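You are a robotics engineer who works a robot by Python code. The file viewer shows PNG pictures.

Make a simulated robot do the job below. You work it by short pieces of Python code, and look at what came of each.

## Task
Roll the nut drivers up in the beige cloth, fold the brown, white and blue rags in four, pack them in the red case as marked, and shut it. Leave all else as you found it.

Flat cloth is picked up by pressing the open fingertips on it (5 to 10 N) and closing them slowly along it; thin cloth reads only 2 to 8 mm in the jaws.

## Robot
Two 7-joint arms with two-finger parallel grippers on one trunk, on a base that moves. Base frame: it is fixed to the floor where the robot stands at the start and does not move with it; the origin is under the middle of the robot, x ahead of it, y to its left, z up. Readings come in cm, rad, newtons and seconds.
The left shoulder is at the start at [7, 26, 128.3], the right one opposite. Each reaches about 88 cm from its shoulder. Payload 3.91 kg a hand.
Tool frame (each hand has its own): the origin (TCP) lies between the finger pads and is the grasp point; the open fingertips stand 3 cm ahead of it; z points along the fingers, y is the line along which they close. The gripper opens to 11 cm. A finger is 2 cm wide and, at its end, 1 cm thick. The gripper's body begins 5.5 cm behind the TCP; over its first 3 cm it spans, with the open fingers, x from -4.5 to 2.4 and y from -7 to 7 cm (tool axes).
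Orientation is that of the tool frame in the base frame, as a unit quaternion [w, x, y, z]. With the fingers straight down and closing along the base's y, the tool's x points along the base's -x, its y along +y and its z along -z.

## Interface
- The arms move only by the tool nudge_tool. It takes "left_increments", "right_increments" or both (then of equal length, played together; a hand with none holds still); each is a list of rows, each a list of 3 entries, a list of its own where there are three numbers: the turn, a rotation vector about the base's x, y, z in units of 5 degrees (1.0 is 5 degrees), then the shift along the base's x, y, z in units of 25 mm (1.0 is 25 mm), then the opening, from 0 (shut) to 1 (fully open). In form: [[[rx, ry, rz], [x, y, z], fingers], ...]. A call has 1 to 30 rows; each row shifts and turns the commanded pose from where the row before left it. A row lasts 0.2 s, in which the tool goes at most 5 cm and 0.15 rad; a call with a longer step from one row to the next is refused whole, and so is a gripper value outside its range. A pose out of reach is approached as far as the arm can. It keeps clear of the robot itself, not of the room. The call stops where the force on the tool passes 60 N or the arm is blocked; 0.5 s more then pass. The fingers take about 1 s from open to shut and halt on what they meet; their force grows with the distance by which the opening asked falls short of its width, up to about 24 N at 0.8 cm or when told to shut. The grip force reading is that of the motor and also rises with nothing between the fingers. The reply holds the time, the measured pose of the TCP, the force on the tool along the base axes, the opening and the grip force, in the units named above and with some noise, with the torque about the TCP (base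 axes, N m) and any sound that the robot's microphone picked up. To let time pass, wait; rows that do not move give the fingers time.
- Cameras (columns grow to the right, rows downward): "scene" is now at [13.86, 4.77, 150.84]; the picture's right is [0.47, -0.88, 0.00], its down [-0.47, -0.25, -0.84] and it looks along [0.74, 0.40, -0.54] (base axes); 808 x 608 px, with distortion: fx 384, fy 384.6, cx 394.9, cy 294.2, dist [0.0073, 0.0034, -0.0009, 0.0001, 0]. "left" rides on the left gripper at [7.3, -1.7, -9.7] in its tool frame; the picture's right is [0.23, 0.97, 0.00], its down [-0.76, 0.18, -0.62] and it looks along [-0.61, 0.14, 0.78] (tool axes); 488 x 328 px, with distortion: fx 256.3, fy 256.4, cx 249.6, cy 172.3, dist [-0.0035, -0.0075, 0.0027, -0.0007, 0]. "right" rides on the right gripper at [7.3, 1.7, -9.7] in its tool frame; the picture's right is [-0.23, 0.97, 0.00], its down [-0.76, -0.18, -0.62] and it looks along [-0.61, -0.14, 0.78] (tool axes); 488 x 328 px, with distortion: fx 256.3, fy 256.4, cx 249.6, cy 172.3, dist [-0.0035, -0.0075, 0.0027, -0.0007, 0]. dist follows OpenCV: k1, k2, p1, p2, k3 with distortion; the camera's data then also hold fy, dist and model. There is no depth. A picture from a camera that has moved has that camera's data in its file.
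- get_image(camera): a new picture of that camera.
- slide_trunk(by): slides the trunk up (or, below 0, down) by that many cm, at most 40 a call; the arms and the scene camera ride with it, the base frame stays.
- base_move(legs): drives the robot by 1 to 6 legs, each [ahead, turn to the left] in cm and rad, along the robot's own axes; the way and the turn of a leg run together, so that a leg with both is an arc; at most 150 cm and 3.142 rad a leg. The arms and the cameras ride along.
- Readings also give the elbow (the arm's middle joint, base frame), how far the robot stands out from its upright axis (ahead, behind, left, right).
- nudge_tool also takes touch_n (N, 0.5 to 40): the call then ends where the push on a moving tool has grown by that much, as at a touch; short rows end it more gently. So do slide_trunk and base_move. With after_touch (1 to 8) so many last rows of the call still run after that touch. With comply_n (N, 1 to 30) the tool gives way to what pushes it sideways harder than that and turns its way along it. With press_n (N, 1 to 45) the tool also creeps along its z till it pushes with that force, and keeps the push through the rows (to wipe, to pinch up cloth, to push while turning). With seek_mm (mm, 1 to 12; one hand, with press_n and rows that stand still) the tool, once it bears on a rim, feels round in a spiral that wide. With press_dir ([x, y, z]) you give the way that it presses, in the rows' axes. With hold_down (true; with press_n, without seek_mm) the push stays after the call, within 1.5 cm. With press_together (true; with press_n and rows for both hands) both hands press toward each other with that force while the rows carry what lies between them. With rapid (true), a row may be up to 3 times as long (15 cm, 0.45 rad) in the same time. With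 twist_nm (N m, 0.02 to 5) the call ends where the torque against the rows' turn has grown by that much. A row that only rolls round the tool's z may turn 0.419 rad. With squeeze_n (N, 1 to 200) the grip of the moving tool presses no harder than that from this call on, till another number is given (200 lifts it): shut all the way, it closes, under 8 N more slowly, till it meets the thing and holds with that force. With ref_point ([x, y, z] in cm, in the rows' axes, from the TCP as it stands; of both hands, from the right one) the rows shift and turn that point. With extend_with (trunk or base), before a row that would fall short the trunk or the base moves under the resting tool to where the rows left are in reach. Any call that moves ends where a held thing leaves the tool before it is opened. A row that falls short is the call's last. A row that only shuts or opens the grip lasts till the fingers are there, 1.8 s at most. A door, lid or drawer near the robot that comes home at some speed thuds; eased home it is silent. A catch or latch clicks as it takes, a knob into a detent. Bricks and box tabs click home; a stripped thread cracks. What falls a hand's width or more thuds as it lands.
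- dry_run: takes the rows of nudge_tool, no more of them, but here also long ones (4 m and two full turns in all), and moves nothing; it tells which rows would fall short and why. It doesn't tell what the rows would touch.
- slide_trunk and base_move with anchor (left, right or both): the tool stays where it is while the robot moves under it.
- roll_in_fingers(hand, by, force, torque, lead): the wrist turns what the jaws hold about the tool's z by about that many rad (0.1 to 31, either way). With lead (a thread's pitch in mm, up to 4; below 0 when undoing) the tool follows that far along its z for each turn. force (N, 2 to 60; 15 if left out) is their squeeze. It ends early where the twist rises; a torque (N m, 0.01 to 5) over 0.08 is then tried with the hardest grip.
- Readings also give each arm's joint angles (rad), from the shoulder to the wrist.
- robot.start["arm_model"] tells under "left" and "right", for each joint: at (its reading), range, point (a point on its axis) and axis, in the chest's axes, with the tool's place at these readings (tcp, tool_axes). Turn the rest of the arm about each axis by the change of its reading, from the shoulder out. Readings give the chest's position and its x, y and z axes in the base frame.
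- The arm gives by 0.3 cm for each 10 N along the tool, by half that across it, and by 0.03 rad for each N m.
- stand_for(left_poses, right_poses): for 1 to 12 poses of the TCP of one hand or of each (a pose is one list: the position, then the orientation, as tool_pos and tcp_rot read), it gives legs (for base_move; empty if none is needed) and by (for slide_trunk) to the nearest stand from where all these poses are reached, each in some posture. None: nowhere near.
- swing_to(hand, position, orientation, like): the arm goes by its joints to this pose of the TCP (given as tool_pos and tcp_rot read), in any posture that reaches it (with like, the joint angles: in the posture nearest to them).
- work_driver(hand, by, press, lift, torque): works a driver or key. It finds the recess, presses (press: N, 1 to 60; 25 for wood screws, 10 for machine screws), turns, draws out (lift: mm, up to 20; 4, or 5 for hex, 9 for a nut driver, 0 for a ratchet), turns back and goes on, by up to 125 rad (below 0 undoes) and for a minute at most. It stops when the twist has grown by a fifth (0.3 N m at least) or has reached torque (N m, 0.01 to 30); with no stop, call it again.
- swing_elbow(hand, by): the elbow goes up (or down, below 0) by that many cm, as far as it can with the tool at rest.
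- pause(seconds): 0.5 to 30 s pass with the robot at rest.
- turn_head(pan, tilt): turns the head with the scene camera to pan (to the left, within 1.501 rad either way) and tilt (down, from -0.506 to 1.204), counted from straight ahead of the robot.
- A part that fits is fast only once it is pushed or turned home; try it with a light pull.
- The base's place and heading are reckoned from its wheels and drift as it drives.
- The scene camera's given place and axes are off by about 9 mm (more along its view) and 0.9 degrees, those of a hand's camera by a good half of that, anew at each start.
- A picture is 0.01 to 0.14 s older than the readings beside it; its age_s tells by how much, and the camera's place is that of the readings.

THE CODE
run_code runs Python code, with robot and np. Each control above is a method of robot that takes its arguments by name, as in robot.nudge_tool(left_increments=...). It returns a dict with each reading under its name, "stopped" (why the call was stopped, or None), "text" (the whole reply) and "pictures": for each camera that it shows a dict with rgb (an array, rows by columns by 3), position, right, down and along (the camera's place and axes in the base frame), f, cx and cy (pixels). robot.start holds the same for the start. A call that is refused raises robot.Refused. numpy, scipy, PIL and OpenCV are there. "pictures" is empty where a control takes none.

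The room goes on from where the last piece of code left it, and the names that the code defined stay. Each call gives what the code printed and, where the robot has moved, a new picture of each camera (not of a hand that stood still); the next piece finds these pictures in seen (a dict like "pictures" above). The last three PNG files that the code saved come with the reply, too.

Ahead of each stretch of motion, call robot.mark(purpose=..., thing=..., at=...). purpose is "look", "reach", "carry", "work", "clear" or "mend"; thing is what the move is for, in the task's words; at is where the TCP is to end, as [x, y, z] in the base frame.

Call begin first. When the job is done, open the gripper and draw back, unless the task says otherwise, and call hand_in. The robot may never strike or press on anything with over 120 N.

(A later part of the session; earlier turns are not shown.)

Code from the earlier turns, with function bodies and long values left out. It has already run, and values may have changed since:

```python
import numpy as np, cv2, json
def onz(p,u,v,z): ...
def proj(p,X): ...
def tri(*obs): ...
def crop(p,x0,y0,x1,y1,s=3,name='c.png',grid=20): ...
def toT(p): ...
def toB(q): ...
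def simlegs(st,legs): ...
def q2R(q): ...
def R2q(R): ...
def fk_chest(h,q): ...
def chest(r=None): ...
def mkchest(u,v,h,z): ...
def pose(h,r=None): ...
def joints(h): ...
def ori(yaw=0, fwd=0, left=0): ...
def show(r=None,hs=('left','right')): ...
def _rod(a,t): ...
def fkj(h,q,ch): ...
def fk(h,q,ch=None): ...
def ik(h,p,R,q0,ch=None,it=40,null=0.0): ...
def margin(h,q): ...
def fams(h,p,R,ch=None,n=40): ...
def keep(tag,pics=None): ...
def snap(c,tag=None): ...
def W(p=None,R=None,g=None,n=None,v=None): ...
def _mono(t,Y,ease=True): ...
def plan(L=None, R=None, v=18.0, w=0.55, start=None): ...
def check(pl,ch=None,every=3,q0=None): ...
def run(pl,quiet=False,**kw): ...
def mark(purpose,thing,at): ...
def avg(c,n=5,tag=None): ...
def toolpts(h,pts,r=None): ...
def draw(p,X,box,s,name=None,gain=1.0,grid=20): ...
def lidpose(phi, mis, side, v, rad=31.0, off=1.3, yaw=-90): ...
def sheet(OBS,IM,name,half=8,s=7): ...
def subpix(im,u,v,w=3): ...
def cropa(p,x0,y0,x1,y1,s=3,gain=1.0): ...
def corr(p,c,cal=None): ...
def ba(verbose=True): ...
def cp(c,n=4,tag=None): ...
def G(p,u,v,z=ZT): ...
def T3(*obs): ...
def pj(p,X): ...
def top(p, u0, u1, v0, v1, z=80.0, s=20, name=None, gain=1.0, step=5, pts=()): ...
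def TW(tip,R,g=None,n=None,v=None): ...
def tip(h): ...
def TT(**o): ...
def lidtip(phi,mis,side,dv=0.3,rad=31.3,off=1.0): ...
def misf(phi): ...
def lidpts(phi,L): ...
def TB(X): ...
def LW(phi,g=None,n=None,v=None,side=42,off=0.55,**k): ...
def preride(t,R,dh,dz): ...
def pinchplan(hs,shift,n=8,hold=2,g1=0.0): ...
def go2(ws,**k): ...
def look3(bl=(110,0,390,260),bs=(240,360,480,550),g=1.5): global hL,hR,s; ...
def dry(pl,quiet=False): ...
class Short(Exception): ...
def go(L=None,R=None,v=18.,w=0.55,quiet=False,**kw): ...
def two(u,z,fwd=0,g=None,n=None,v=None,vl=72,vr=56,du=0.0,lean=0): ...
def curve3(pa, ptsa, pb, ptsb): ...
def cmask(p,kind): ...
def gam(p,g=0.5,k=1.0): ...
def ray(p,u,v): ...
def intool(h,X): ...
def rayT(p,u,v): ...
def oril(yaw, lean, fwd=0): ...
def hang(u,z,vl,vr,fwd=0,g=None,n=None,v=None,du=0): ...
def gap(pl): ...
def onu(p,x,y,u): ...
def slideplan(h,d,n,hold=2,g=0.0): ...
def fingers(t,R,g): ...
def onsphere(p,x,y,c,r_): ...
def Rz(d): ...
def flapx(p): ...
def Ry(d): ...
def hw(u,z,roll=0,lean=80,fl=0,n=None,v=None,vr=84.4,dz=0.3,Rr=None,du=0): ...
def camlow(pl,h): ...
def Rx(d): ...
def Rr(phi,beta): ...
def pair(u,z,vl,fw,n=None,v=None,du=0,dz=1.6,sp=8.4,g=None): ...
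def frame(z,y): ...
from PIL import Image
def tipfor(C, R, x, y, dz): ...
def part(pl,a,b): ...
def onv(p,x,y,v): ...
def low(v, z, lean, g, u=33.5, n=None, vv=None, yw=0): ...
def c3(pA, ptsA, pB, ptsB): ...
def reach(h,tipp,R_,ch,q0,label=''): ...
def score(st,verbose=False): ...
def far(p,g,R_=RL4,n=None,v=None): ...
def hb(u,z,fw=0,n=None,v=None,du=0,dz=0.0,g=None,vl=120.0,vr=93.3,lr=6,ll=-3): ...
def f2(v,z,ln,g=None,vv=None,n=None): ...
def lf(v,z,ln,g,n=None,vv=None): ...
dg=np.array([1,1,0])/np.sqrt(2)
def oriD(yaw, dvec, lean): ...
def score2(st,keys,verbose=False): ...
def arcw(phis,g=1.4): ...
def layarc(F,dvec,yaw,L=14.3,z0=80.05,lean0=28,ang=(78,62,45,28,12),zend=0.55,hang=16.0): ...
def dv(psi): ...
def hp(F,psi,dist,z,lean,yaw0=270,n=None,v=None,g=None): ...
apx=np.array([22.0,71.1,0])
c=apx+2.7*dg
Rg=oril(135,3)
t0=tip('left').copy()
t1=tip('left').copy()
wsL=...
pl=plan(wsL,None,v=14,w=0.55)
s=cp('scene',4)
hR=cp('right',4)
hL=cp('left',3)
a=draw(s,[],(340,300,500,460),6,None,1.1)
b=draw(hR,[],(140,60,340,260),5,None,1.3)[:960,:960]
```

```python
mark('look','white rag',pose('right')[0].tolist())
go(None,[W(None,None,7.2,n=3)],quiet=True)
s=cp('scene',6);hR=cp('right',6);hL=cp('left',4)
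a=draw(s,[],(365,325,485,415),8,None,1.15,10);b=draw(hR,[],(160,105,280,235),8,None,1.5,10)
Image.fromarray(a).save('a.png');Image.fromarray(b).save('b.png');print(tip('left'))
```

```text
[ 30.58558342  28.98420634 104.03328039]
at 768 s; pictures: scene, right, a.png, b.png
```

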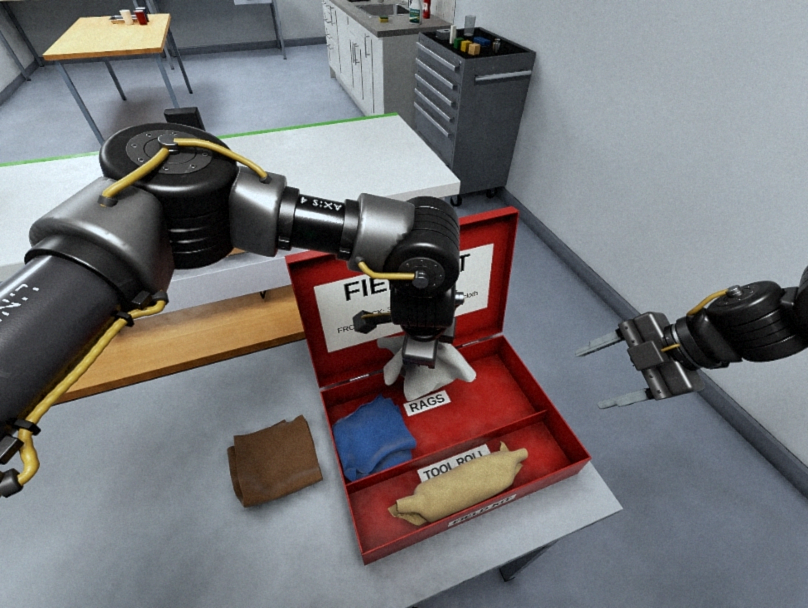

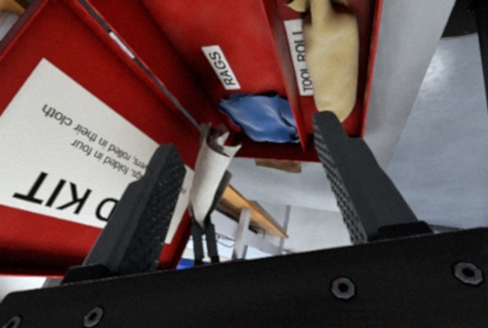

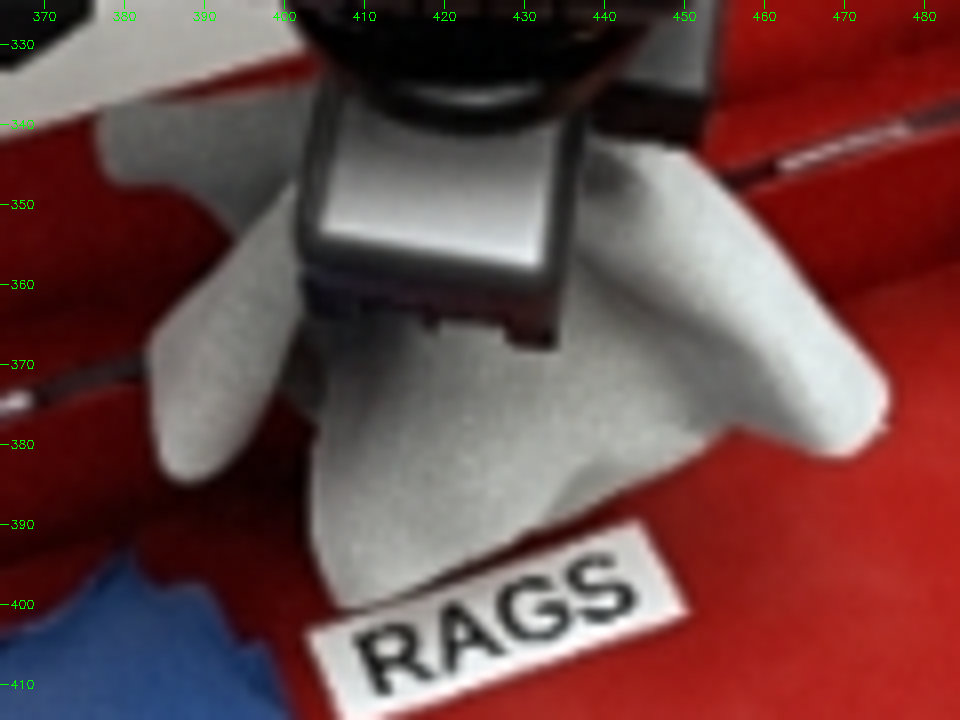

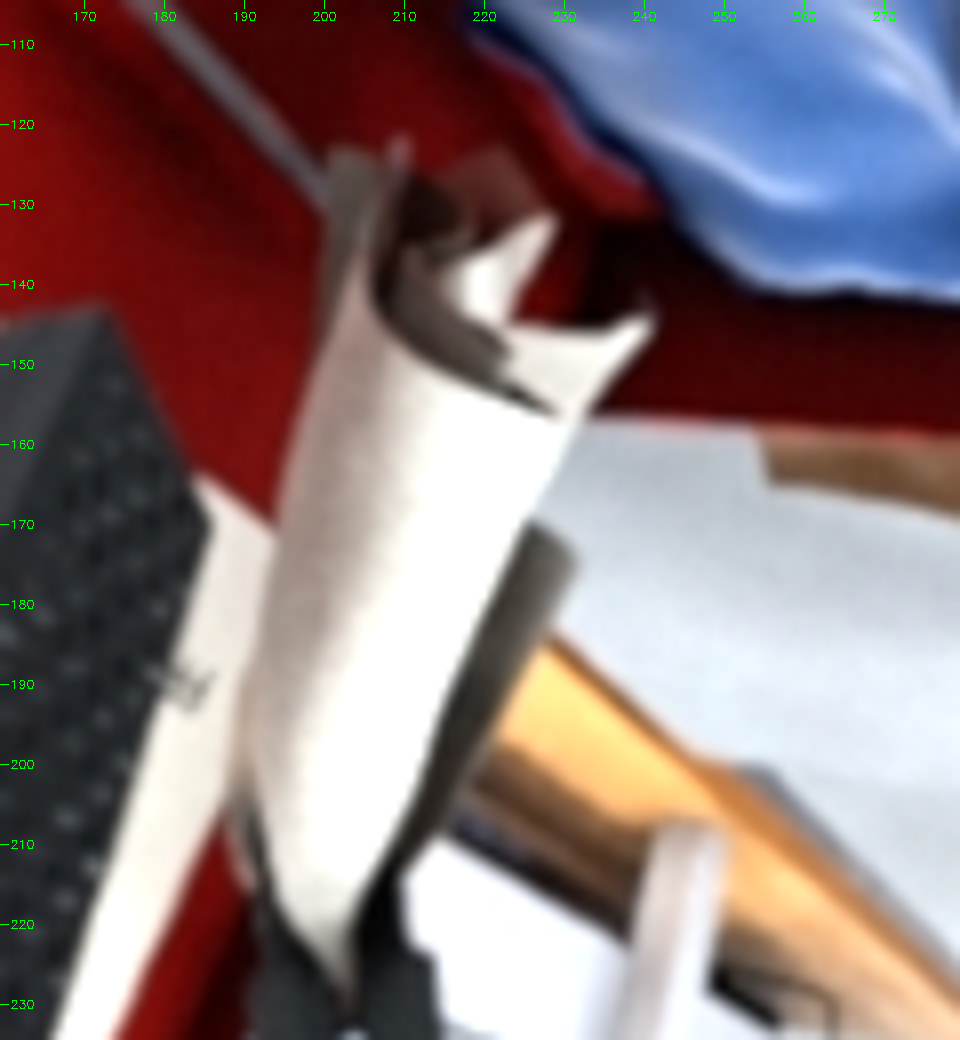

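```python
print('near wing',T3((s,388,385),(hR,231.5,174)),T3((s,388,385),(hR,226,169.5)))
print('low near',T3((s,407,400.5),(hR,228.5,131),(hL,153,34)),T3((s,407,400.5),(hR,222,123)),T3((s,407,400.5),(hL,153,34)))
print('spine wing',T3((s,472,380),(hR,241,144),(hL,182,188)))
print('mid',T3((s,432,390),(hR,228.5,131)),T3((s,432,390),(hL,170,102)))
for q in [(209.5,121.5),(201,123),(222,123),(228.5,131)]: print(q,[onv(hR,*q,v_) for v_ in (26,29,32)])
print('far wing',[G(s,378,343,z_) for z_ in (94,97,100)])
draw(hL,[],(120,0,340,220),5,'a.png',1.3);
```

```text
near wing (array([29.86, 35.98, 96.08]), [0.06, 0.06]) (array([30.72, 35.73, 95.26]), [0.4, 0.4])
low near (array([29.36, 32.08, 89.59]), [0.36, 1.19, 0.95]) (array([31.23, 31.71, 87.71]), [1.0, 1.0]) (array([28.46, 32.65, 90.93]), [0.04, 0.04])
spine wing (array([24.14, 21.86, 97.53]), [0.92, 1.2, 0.34])
mid (array([28.37, 27.67, 92.01]), [0.08, 0.08]) (array([27.19, 28.35, 94.44]), [0.01, 0.01])
(209.5, 121.5) [array([31.04, 26.  , 91.39]), array([33.03, 29.  , 89.51]), array([35.02, 32.  , 87.64])]
(201, 123) [array([32.47, 26.  , 91.69]), array([34.6 , 29.  , 89.85]), array([36.72, 32.  , 88.01])]
(222, 123) [array([28.83, 26.  , 91.59]), array([30.6 , 29.  , 89.74]), array([32.37, 32.  , 87.89])]
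(228.5, 131) [array([27.41, 26.  , 92.93]), array([29.03, 29.  , 91.21]), array([30.66, 32.  , 89.5 ])]
far wing [array([40.98, 34.6 , 94.  ]), array([38.76, 35.17, 97.  ]), array([ 36.54,  35.74, 100.  ])]
at 768 s; pictures: a.png
```

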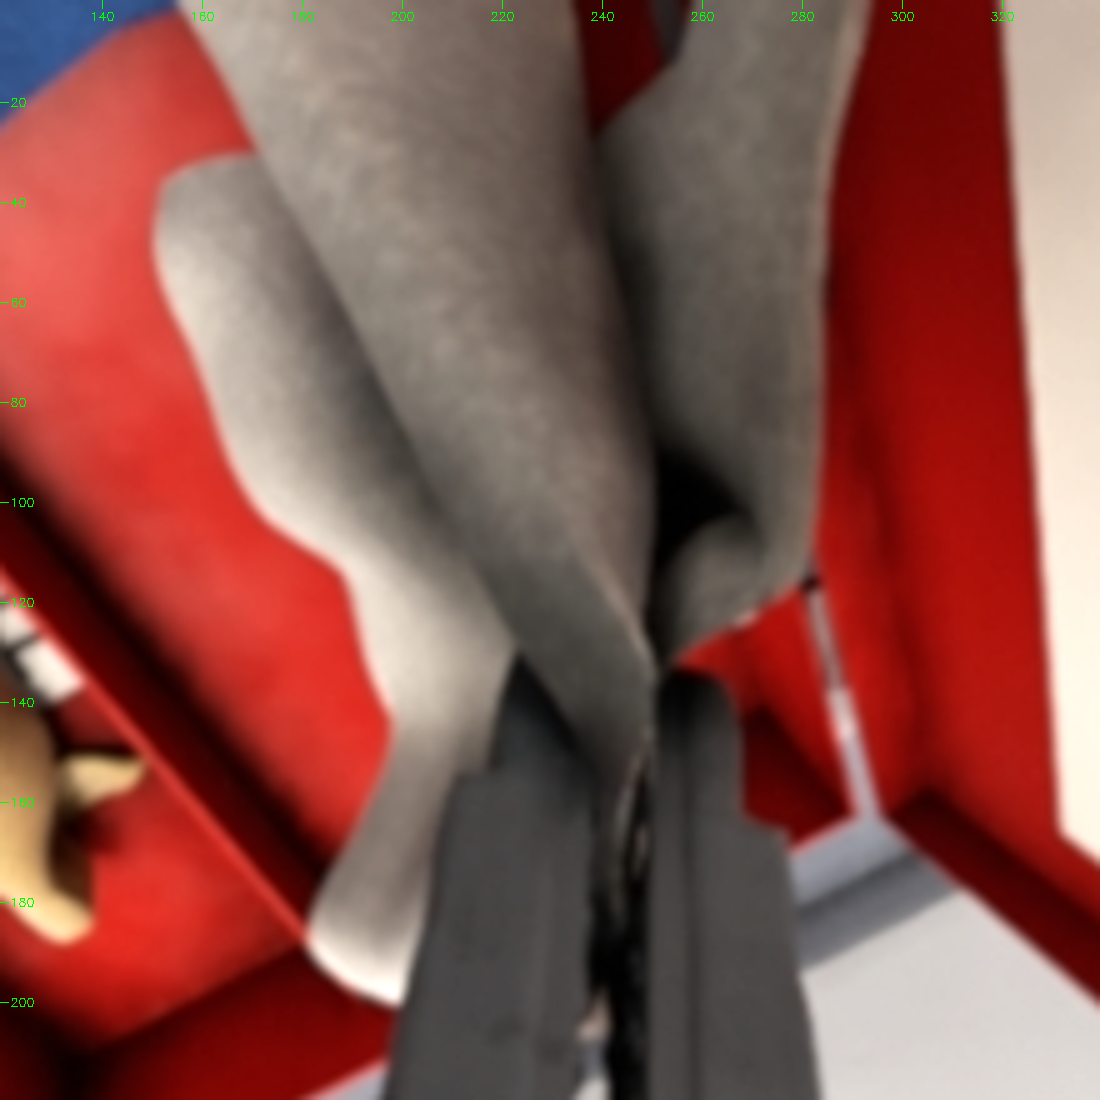

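```python
def hp2(F,psi,dist,z,lean,psl=None,yaw0=270,n=None,v=None,g=None,psy=None):
    d=np.array(dv(psi));return TW([F[0]+d[0]*dist,F[1]+d[1]*dist,z],oriD(yaw0-(psi if psy is None else psy),dv(psi if psl is None else psl),lean),g,n,v)
Fw=(36.0,19.0)
ws=[hp2(Fw,30,2.2,99,26,45),hp2(Fw,30,1.2,96.2,28,47),hp2(Fw,33,2.4,95.0,28,47),hp2(Fw,40,5.8,94.2,28,47),hp2(Fw,47,9.2,92.3,28,48),hp2(Fw,51,12,89.6,28,50)]
pl=plan(ws,None,v=8,w=0.6);check(pl);print(dry(pl))
mark('carry','white rag',hp2(Fw,44,16,82.3,14)['p'].tolist())
go(ws,None,v=8,w=0.6)
s=cp('scene',4);hR=cp('right',4);hL=cp('left',3)
a=draw(s,[],(360,320,520,480),6,None,1.1);b=draw(hR,[],(160,10,320,170),6,None,1.3);Image.fromarray(np.hstack([a,b])).save('a.png');draw(hL,[],(80,0,440,240),4,'b.png',1.2);
```

```text
left rows 20 worst (np.float64(0.0), 20) min margin 0.21 q end [ 1.11  0.06 -1.68  1.48 -0.95 -0.77  0.58] elbow [ 26.  52. 120.] [ 29.  62. 139.]
DRY(x1): ['every row is in reach']
True
t 772.5 stopped None base [-19.   50.8] -0.326 chest z 137.29
left [27.53 29.4  92.19] z [ 0.3  -0.35 -0.89] y [ 0.55 -0.69  0.46] F [ 0.3  0.3 -0.5] open 0.4 gf 24.1 q [ 1.4  -0.07 -2.15  1.52 -0.73 -0.56  0.94] elb [ 29.  57. 129.]
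["left joints allow a turn about the tool's z of: [4.189, -4.189]", 'stops so far: 1']
at 773 s; pictures: scene, left, a.png, b.png
```

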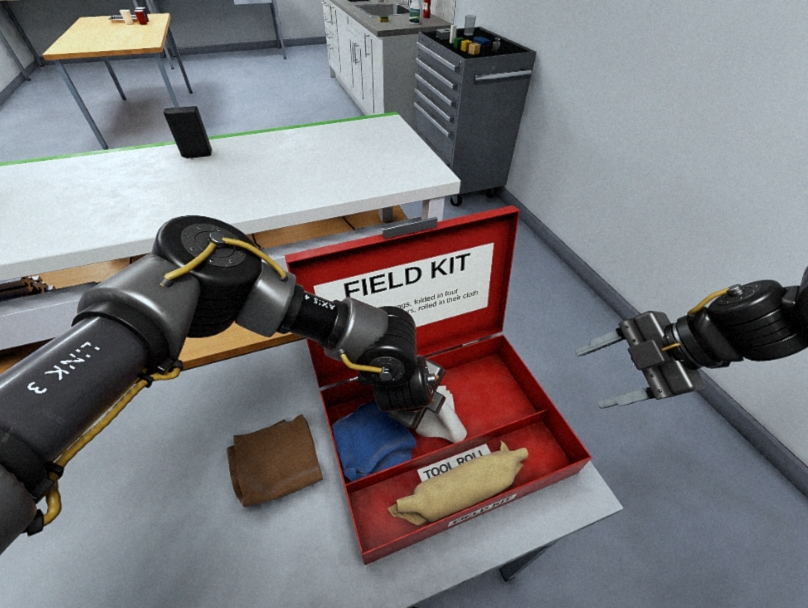

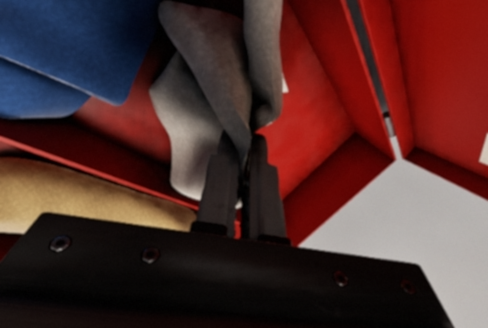

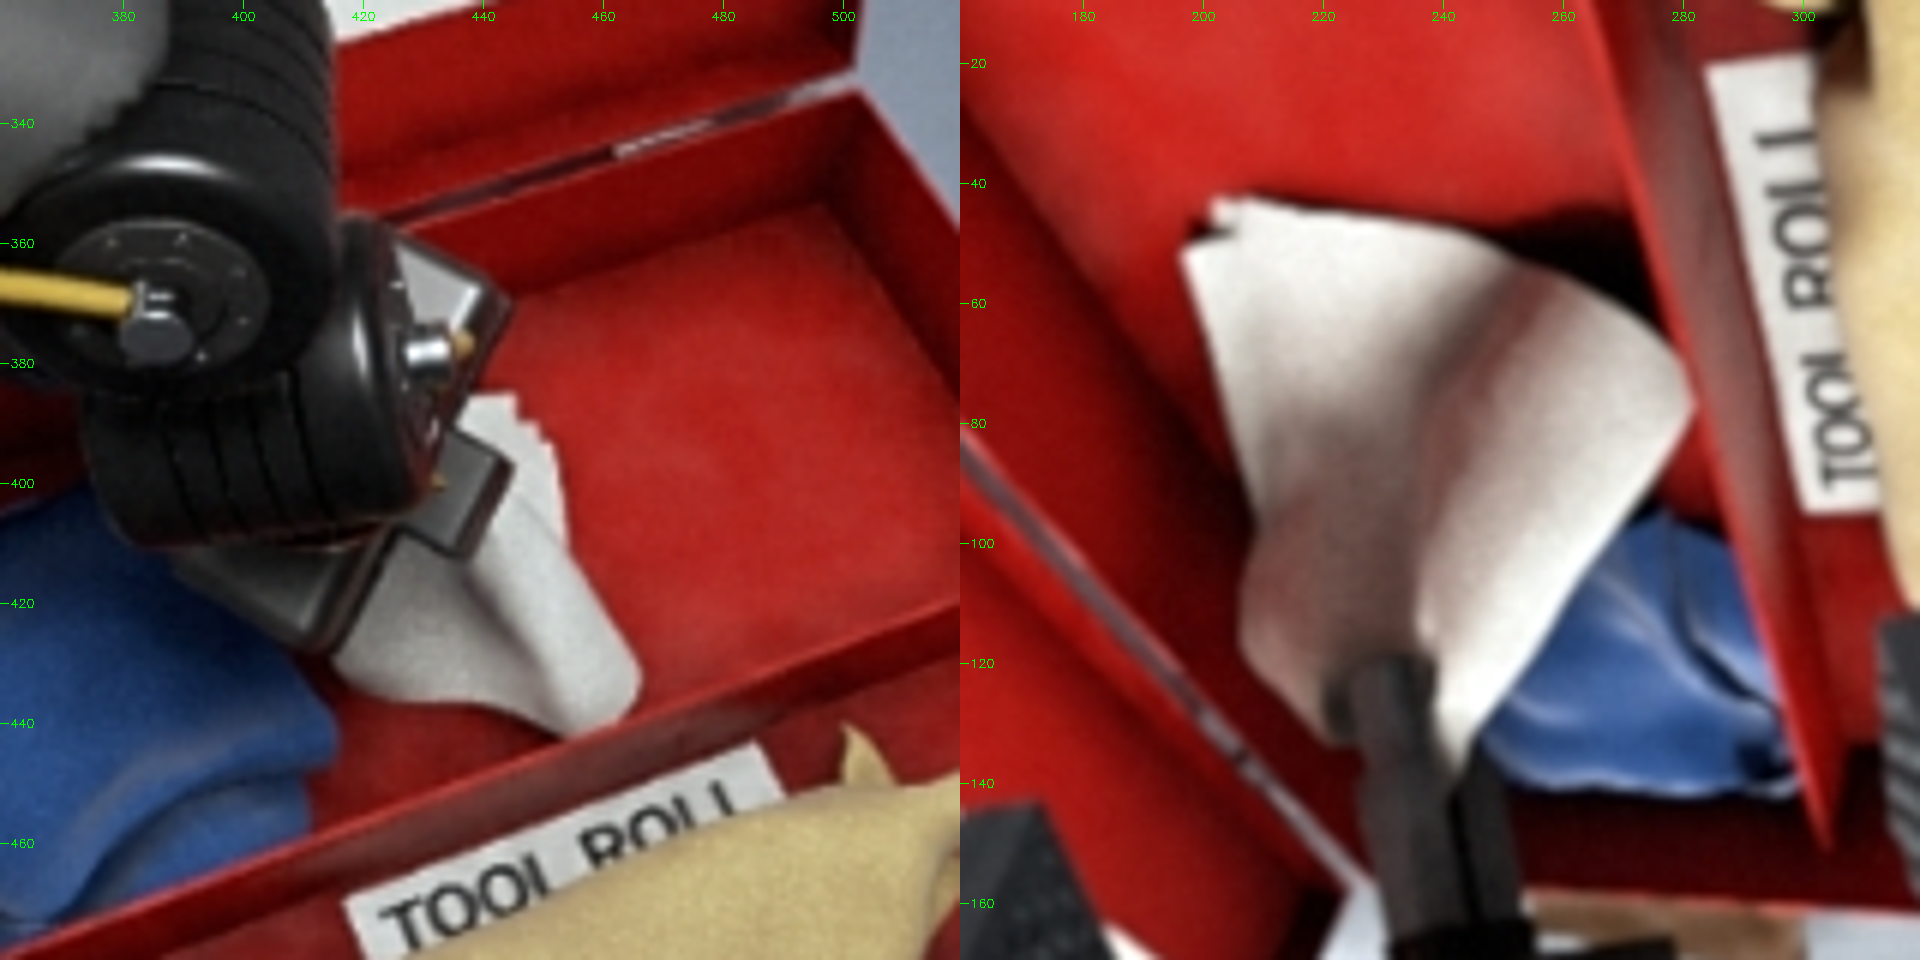

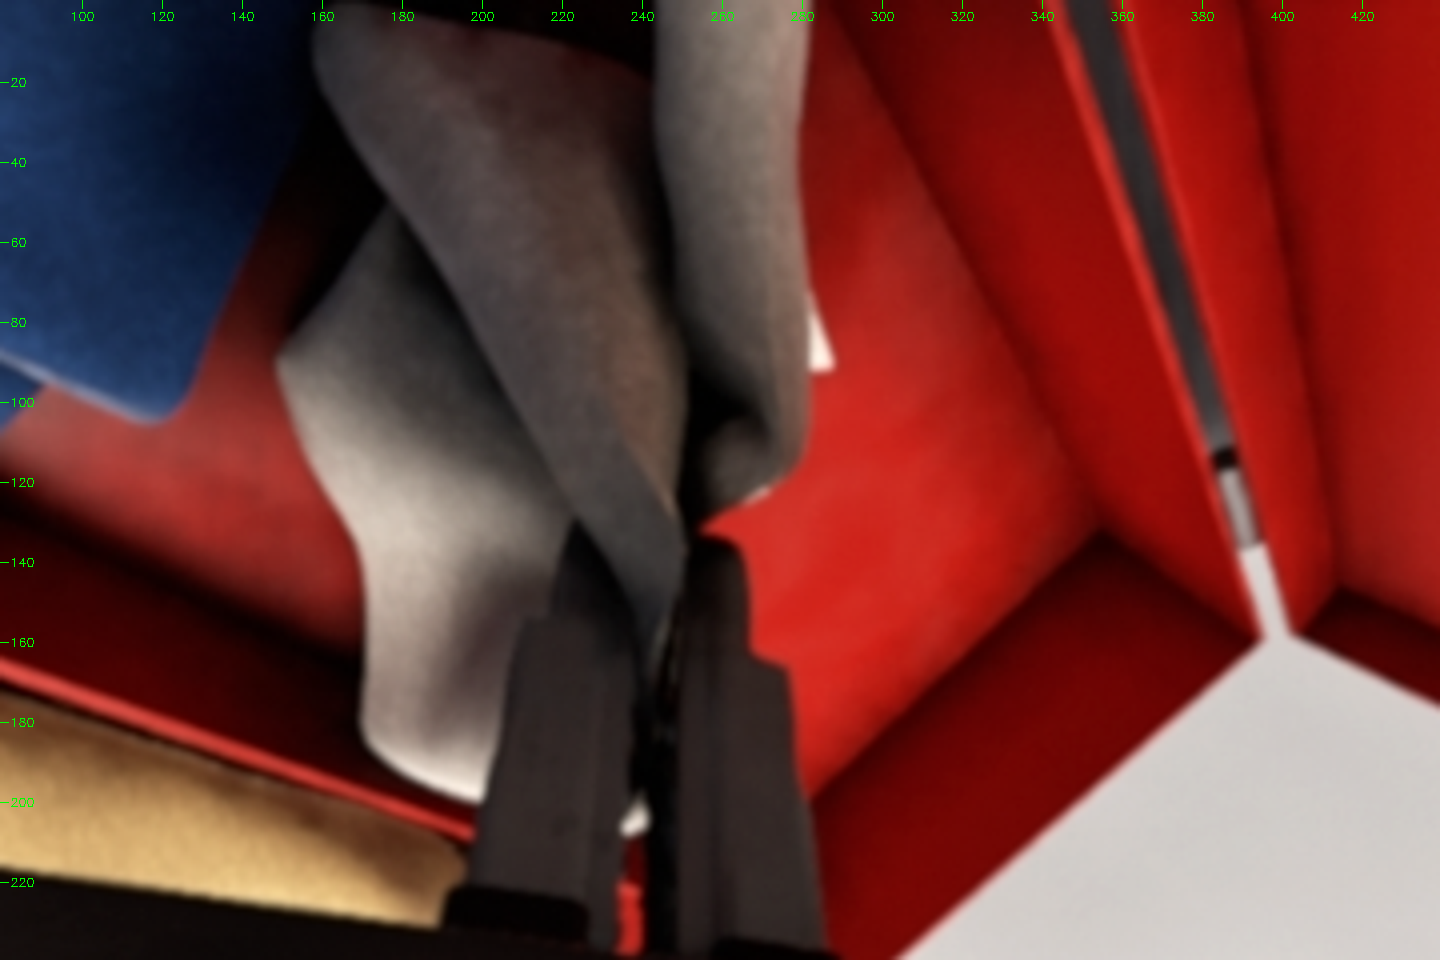

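```python
print(tip('left'))
print('L1 corner',[G(hL,149,90,z_) for z_ in (80.3,81,82,83)],[pj(s,G(hL,149,90,z_)).round(0) for z_ in (80.3,81,82)])
print('corners',T3((s,445,385),(hR,196.5,50.5)),T3((s,448,390),(hR,201.5,43)),T3((s,451,393),(hR,207,42.5)))
print('spine wing',T3((s,460,440),(hR,282,77)),'edge',T3((s,440,437),(hL,168,135)))
print('near wing',[G(hL,160,8,z_) for z_ in (81,82,83,84)])
hL=cp('left',6);draw(hL,[],(100,0,340,220),5,'a.png',2.2);draw(s,[],(395,375,480,455),12,'b.png',1.15,10);
```

```text
[28.42553747 28.33725881 89.53298635]
L1 corner [array([25.64, 30.59, 80.3 ]), array([25.79, 30.88, 81.  ]), array([26.01, 31.29, 82.  ]), array([26.22, 31.71, 83.  ])] [array([[420., 435.]]), array([[419., 433.]]), array([[417., 431.]])]
corners (array([34.15, 21.39, 81.42]), [0.04, 0.04]) (array([33.3 , 20.94, 80.44]), [0.02, 0.02]) (array([32.2 , 20.72, 80.71]), [0.08, 0.08])
spine wing (array([20.51, 24.53, 84.51]), [0.05, 0.05]) edge (array([23.64, 27.12, 81.05]), [0.06, 0.06])
near wing [array([30.5 , 33.77, 81.  ]), array([30.48, 34.04, 82.  ]), array([30.45, 34.3 , 83.  ]), array([30.42, 34.57, 84.  ])]
at 773 s; pictures: a.png, b.png
```

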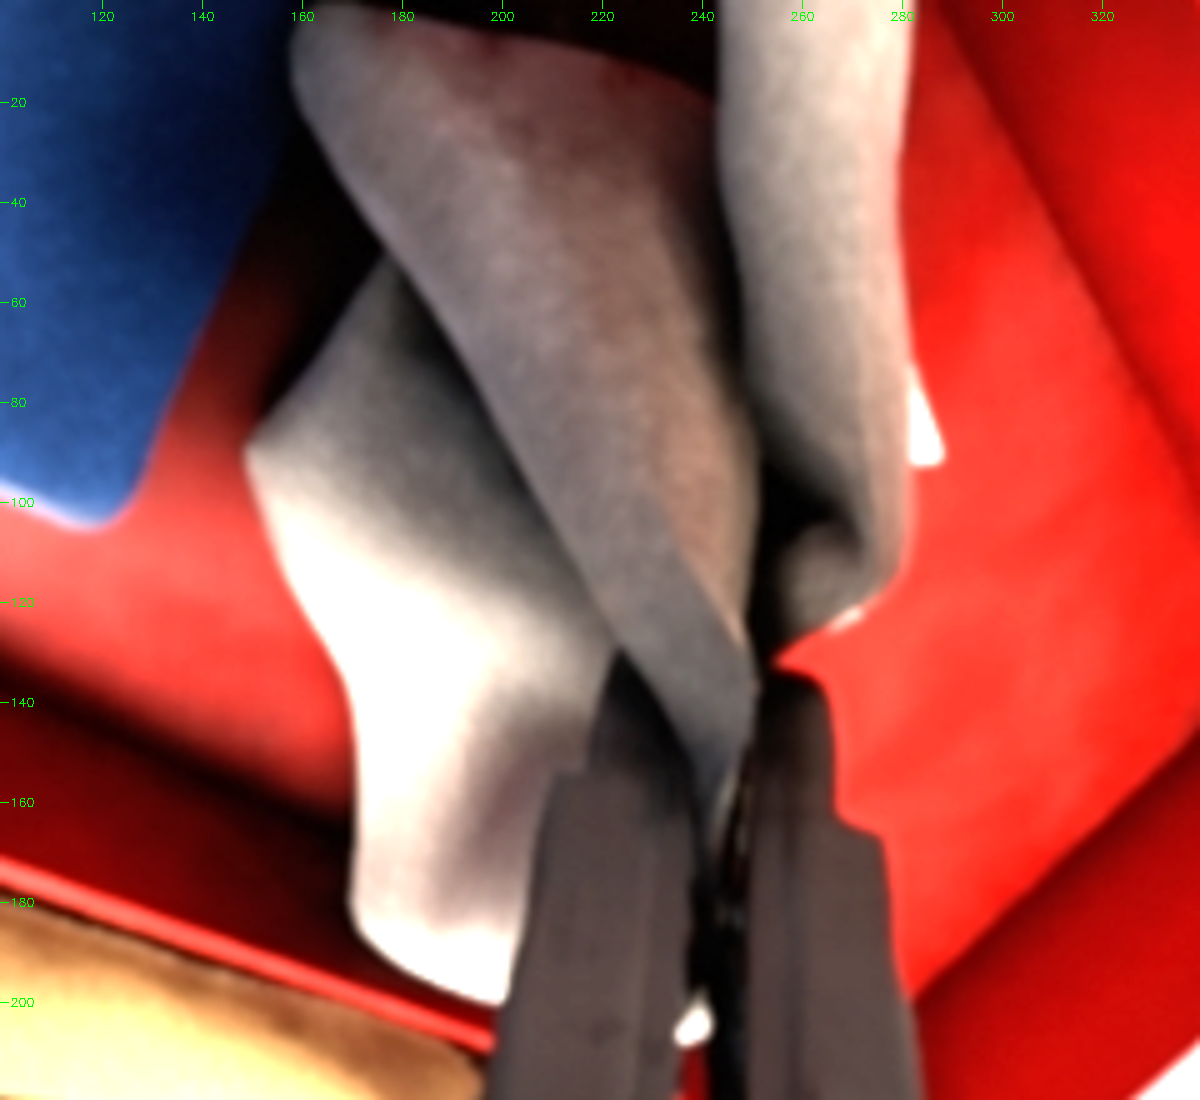

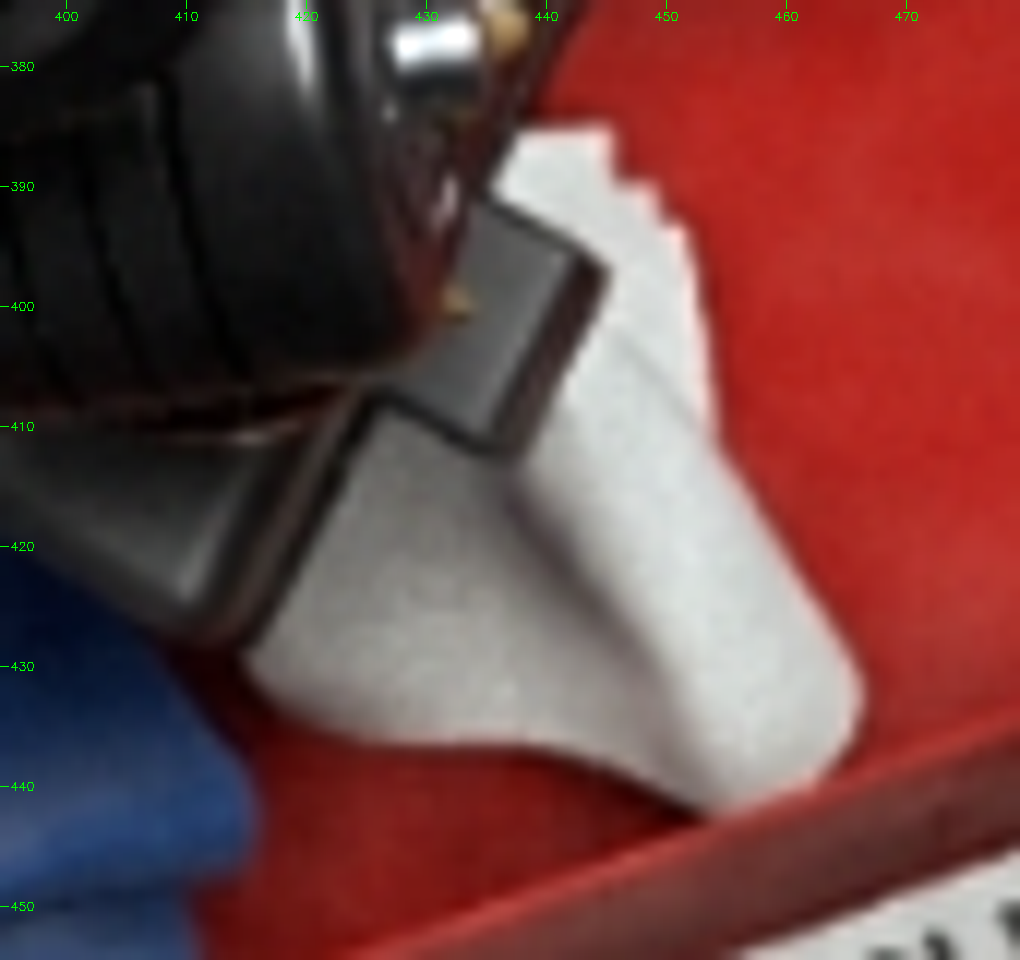

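```python
Fw=(36.6,16.8)
ws=[hp2((36,19),46,8.6,93.2,28,48),hp2((36,19),38,4.0,96.2,30,48),hp2(Fw,32,0.3,96.0,33,52)]
rest=[hp2(Fw,32,0.3,92.8,33,52),hp2(Fw,45,9,92.6,30,50)]
plx=plan(ws+rest,None,v=8,w=0.6);check(plx);print(dry(plx))
mark('mend','white rag',ws[-1]['p'].tolist())
go(ws,None,v=9,w=0.6)
s=cp('scene',5);hR=cp('right',5);hL=cp('left',4)
a=draw(s,[],(390,300,510,420),8,None,1.1,10);b=draw(hR,[],(130,10,290,170),6,None,1.5);Image.fromarray(np.hstack([a,b])).save('a.png');draw(hL,[],(60,0,360,220),5,'b.png',1.5);
```

```text
left rows 20 worst (np.float64(0.0), 20) min margin 0.23 q end [ 1.08 -0.03 -1.48  1.33 -0.99 -0.81  0.52] elbow [ 24.  53. 120.] [ 29.  59. 127.]
DRY(x1): ['every row is in reach']
True
t 775.2 stopped None base [-19.   50.8] -0.326 chest z 137.24
left [35.34 18.28 98.56] z [ 0.34 -0.43 -0.84] y [ 0.75 -0.41  0.51] F [ 0.   0.3 -0.8] open 0.4 gf 24.6 q [ 1.41 -0.22 -1.97  1.03 -0.73 -0.32  0.99] elb [ 26.  51. 130.]
["left joints allow a turn about the tool's z of: [4.538, -3.491]", 'stops so far: 1']
at 776 s; pictures: scene, left, a.png, b.png
```

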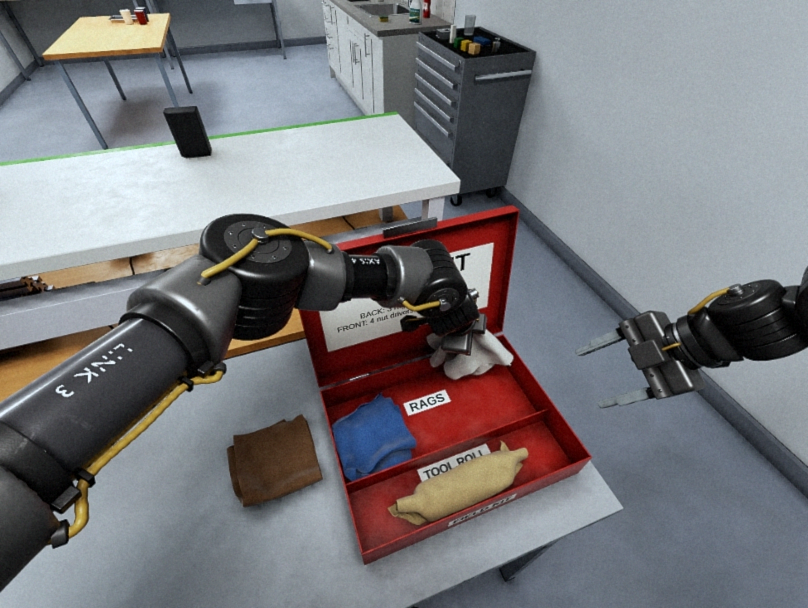

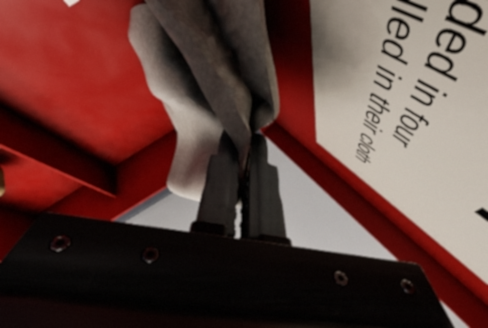

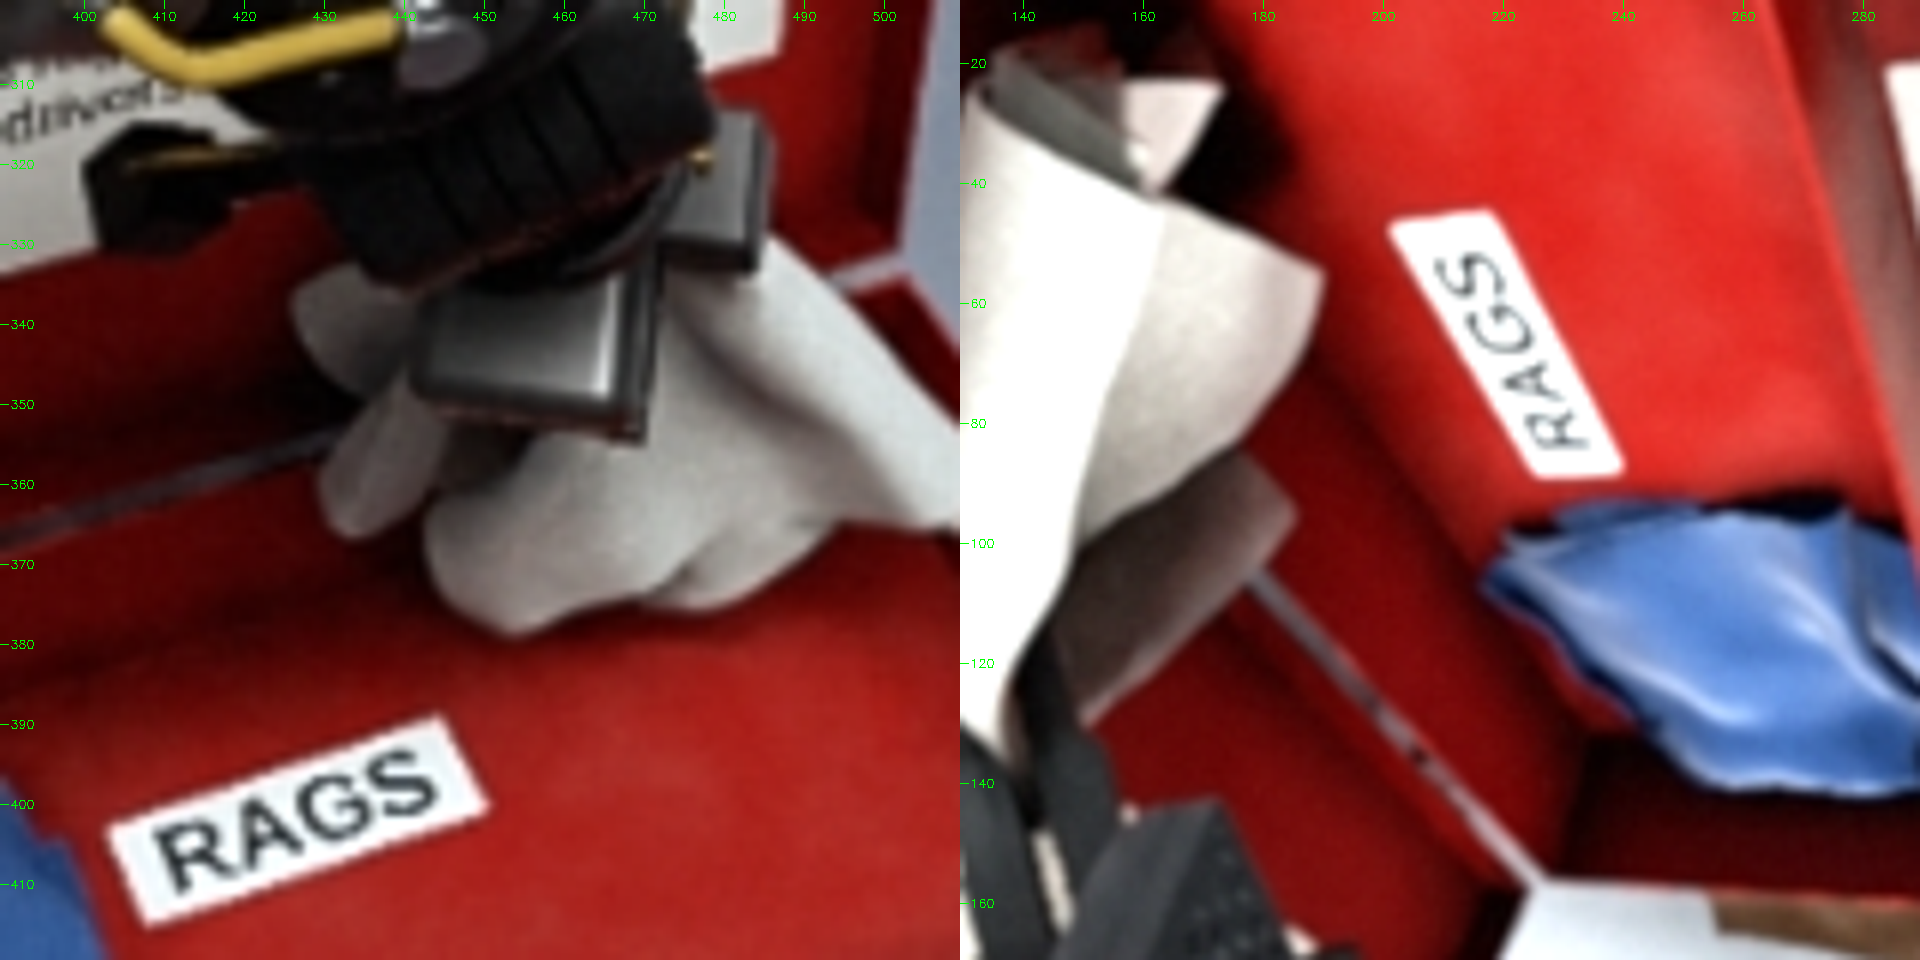

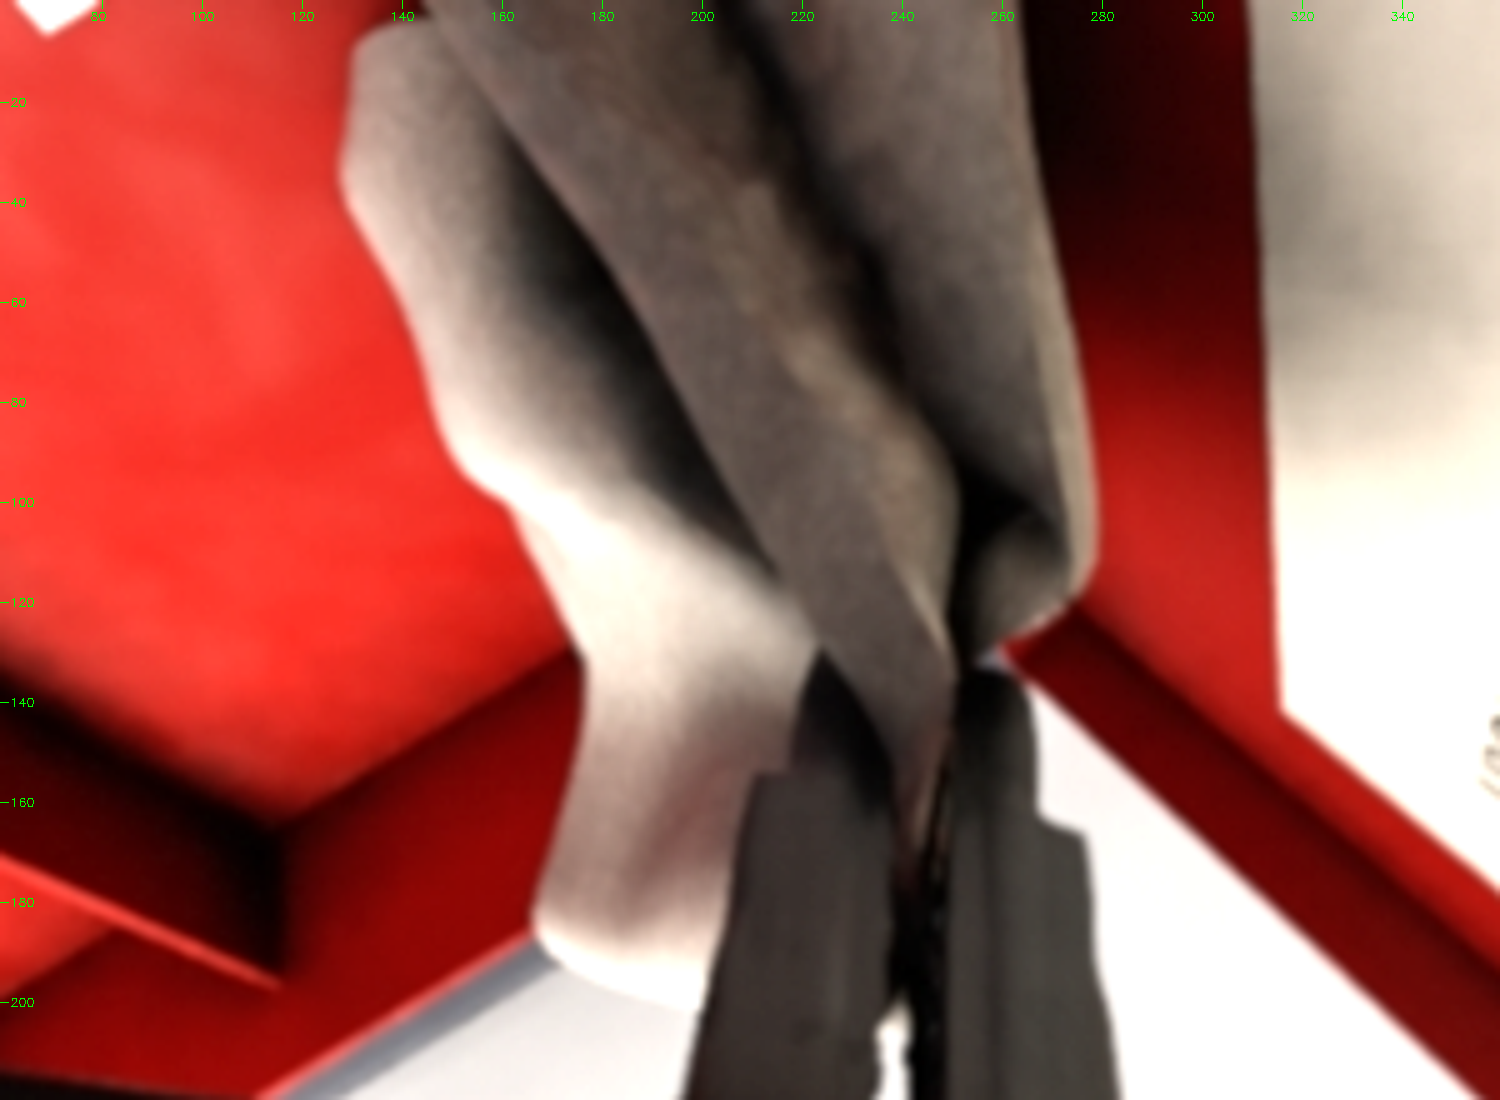

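```python
print(tip('left'))
for a_ in [(453,378.5),(445,373),(442,365),(470,374),(478,375),(494,365)]:
    print(a_,[ (b_,T3((s,*a_),(hR,*b_))) for b_ in [(190,54),(186,72),(173.5,24),(163,42)] if T3((s,*a_),(hR,*b_))[1][0]<0.45],[(b_,T3((s,*a_),(hL,*b_))) for b_ in [(131,9),(127.5,35),(153,94),(161,101),(177,132)] if T3((s,*a_),(hL,*b_))[1][0]<0.3])
draw(hR,[],(90,0,230,150),10,'a.png',1.25,10);draw(s,[],(420,325,520,390),14,'b.png',1.3,10);
```

```text
[36.34946644 16.9975933  96.04558807]
(453, 378.5) [((190, 54), (array([33.75, 19.87, 83.72]), [0.11, 0.11])), ((173.5, 24), (array([36.66, 18.05, 79.2 ]), [0.31, 0.31]))] [((131, 9), (array([34.59, 19.58, 82.25]), [0.28, 0.28])), ((127.5, 35), (array([33.41, 19.94, 84.76]), [0.26, 0.26]))]
(445, 373) [((186, 72), (array([34.72, 21.54, 85.48]), [0.0, 0.0])), ((173.5, 24), (array([38.58, 19.06, 77.96]), [0.37, 0.37]))] [((131, 9), (array([34.69, 21.47, 85.63]), [0.12, 0.12]))]
(442, 365) [((163, 42), (array([39.56, 19.71, 80.82]), [0.04, 0.04]))] [((131, 9), (array([34.83, 22.59, 88.79]), [0.09, 0.09])), ((127.5, 35), (array([33.98, 22.79, 90.46]), [0.29, 0.29]))]
(470, 374) [((190, 54), (array([31.61, 17.22, 86.74]), [0.44, 0.44])), ((186, 72), (array([31.13, 17.87, 88.94]), [0.2, 0.2])), ((173.5, 24), (array([34.08, 15.46, 82.89]), [0.09, 0.09]))] []
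(478, 375) [((190, 54), (array([30.44, 16.15, 87.87]), [0.28, 0.28])), ((186, 72), (array([30.02, 16.79, 89.94]), [0.33, 0.33])), ((173.5, 24), (array([32.71, 14.42, 84.29]), [0.06, 0.06]))] [((153, 94), (array([32.27, 14.73, 85.08]), [0.07, 0.07]))]
(494, 365) [((163, 42), (array([30.97, 12.53, 89.62]), [0.02, 0.02]))] [((177, 132), (array([32.18, 11.4 , 87.29]), [0.05, 0.05]))]
at 776 s; pictures: a.png, b.png
```

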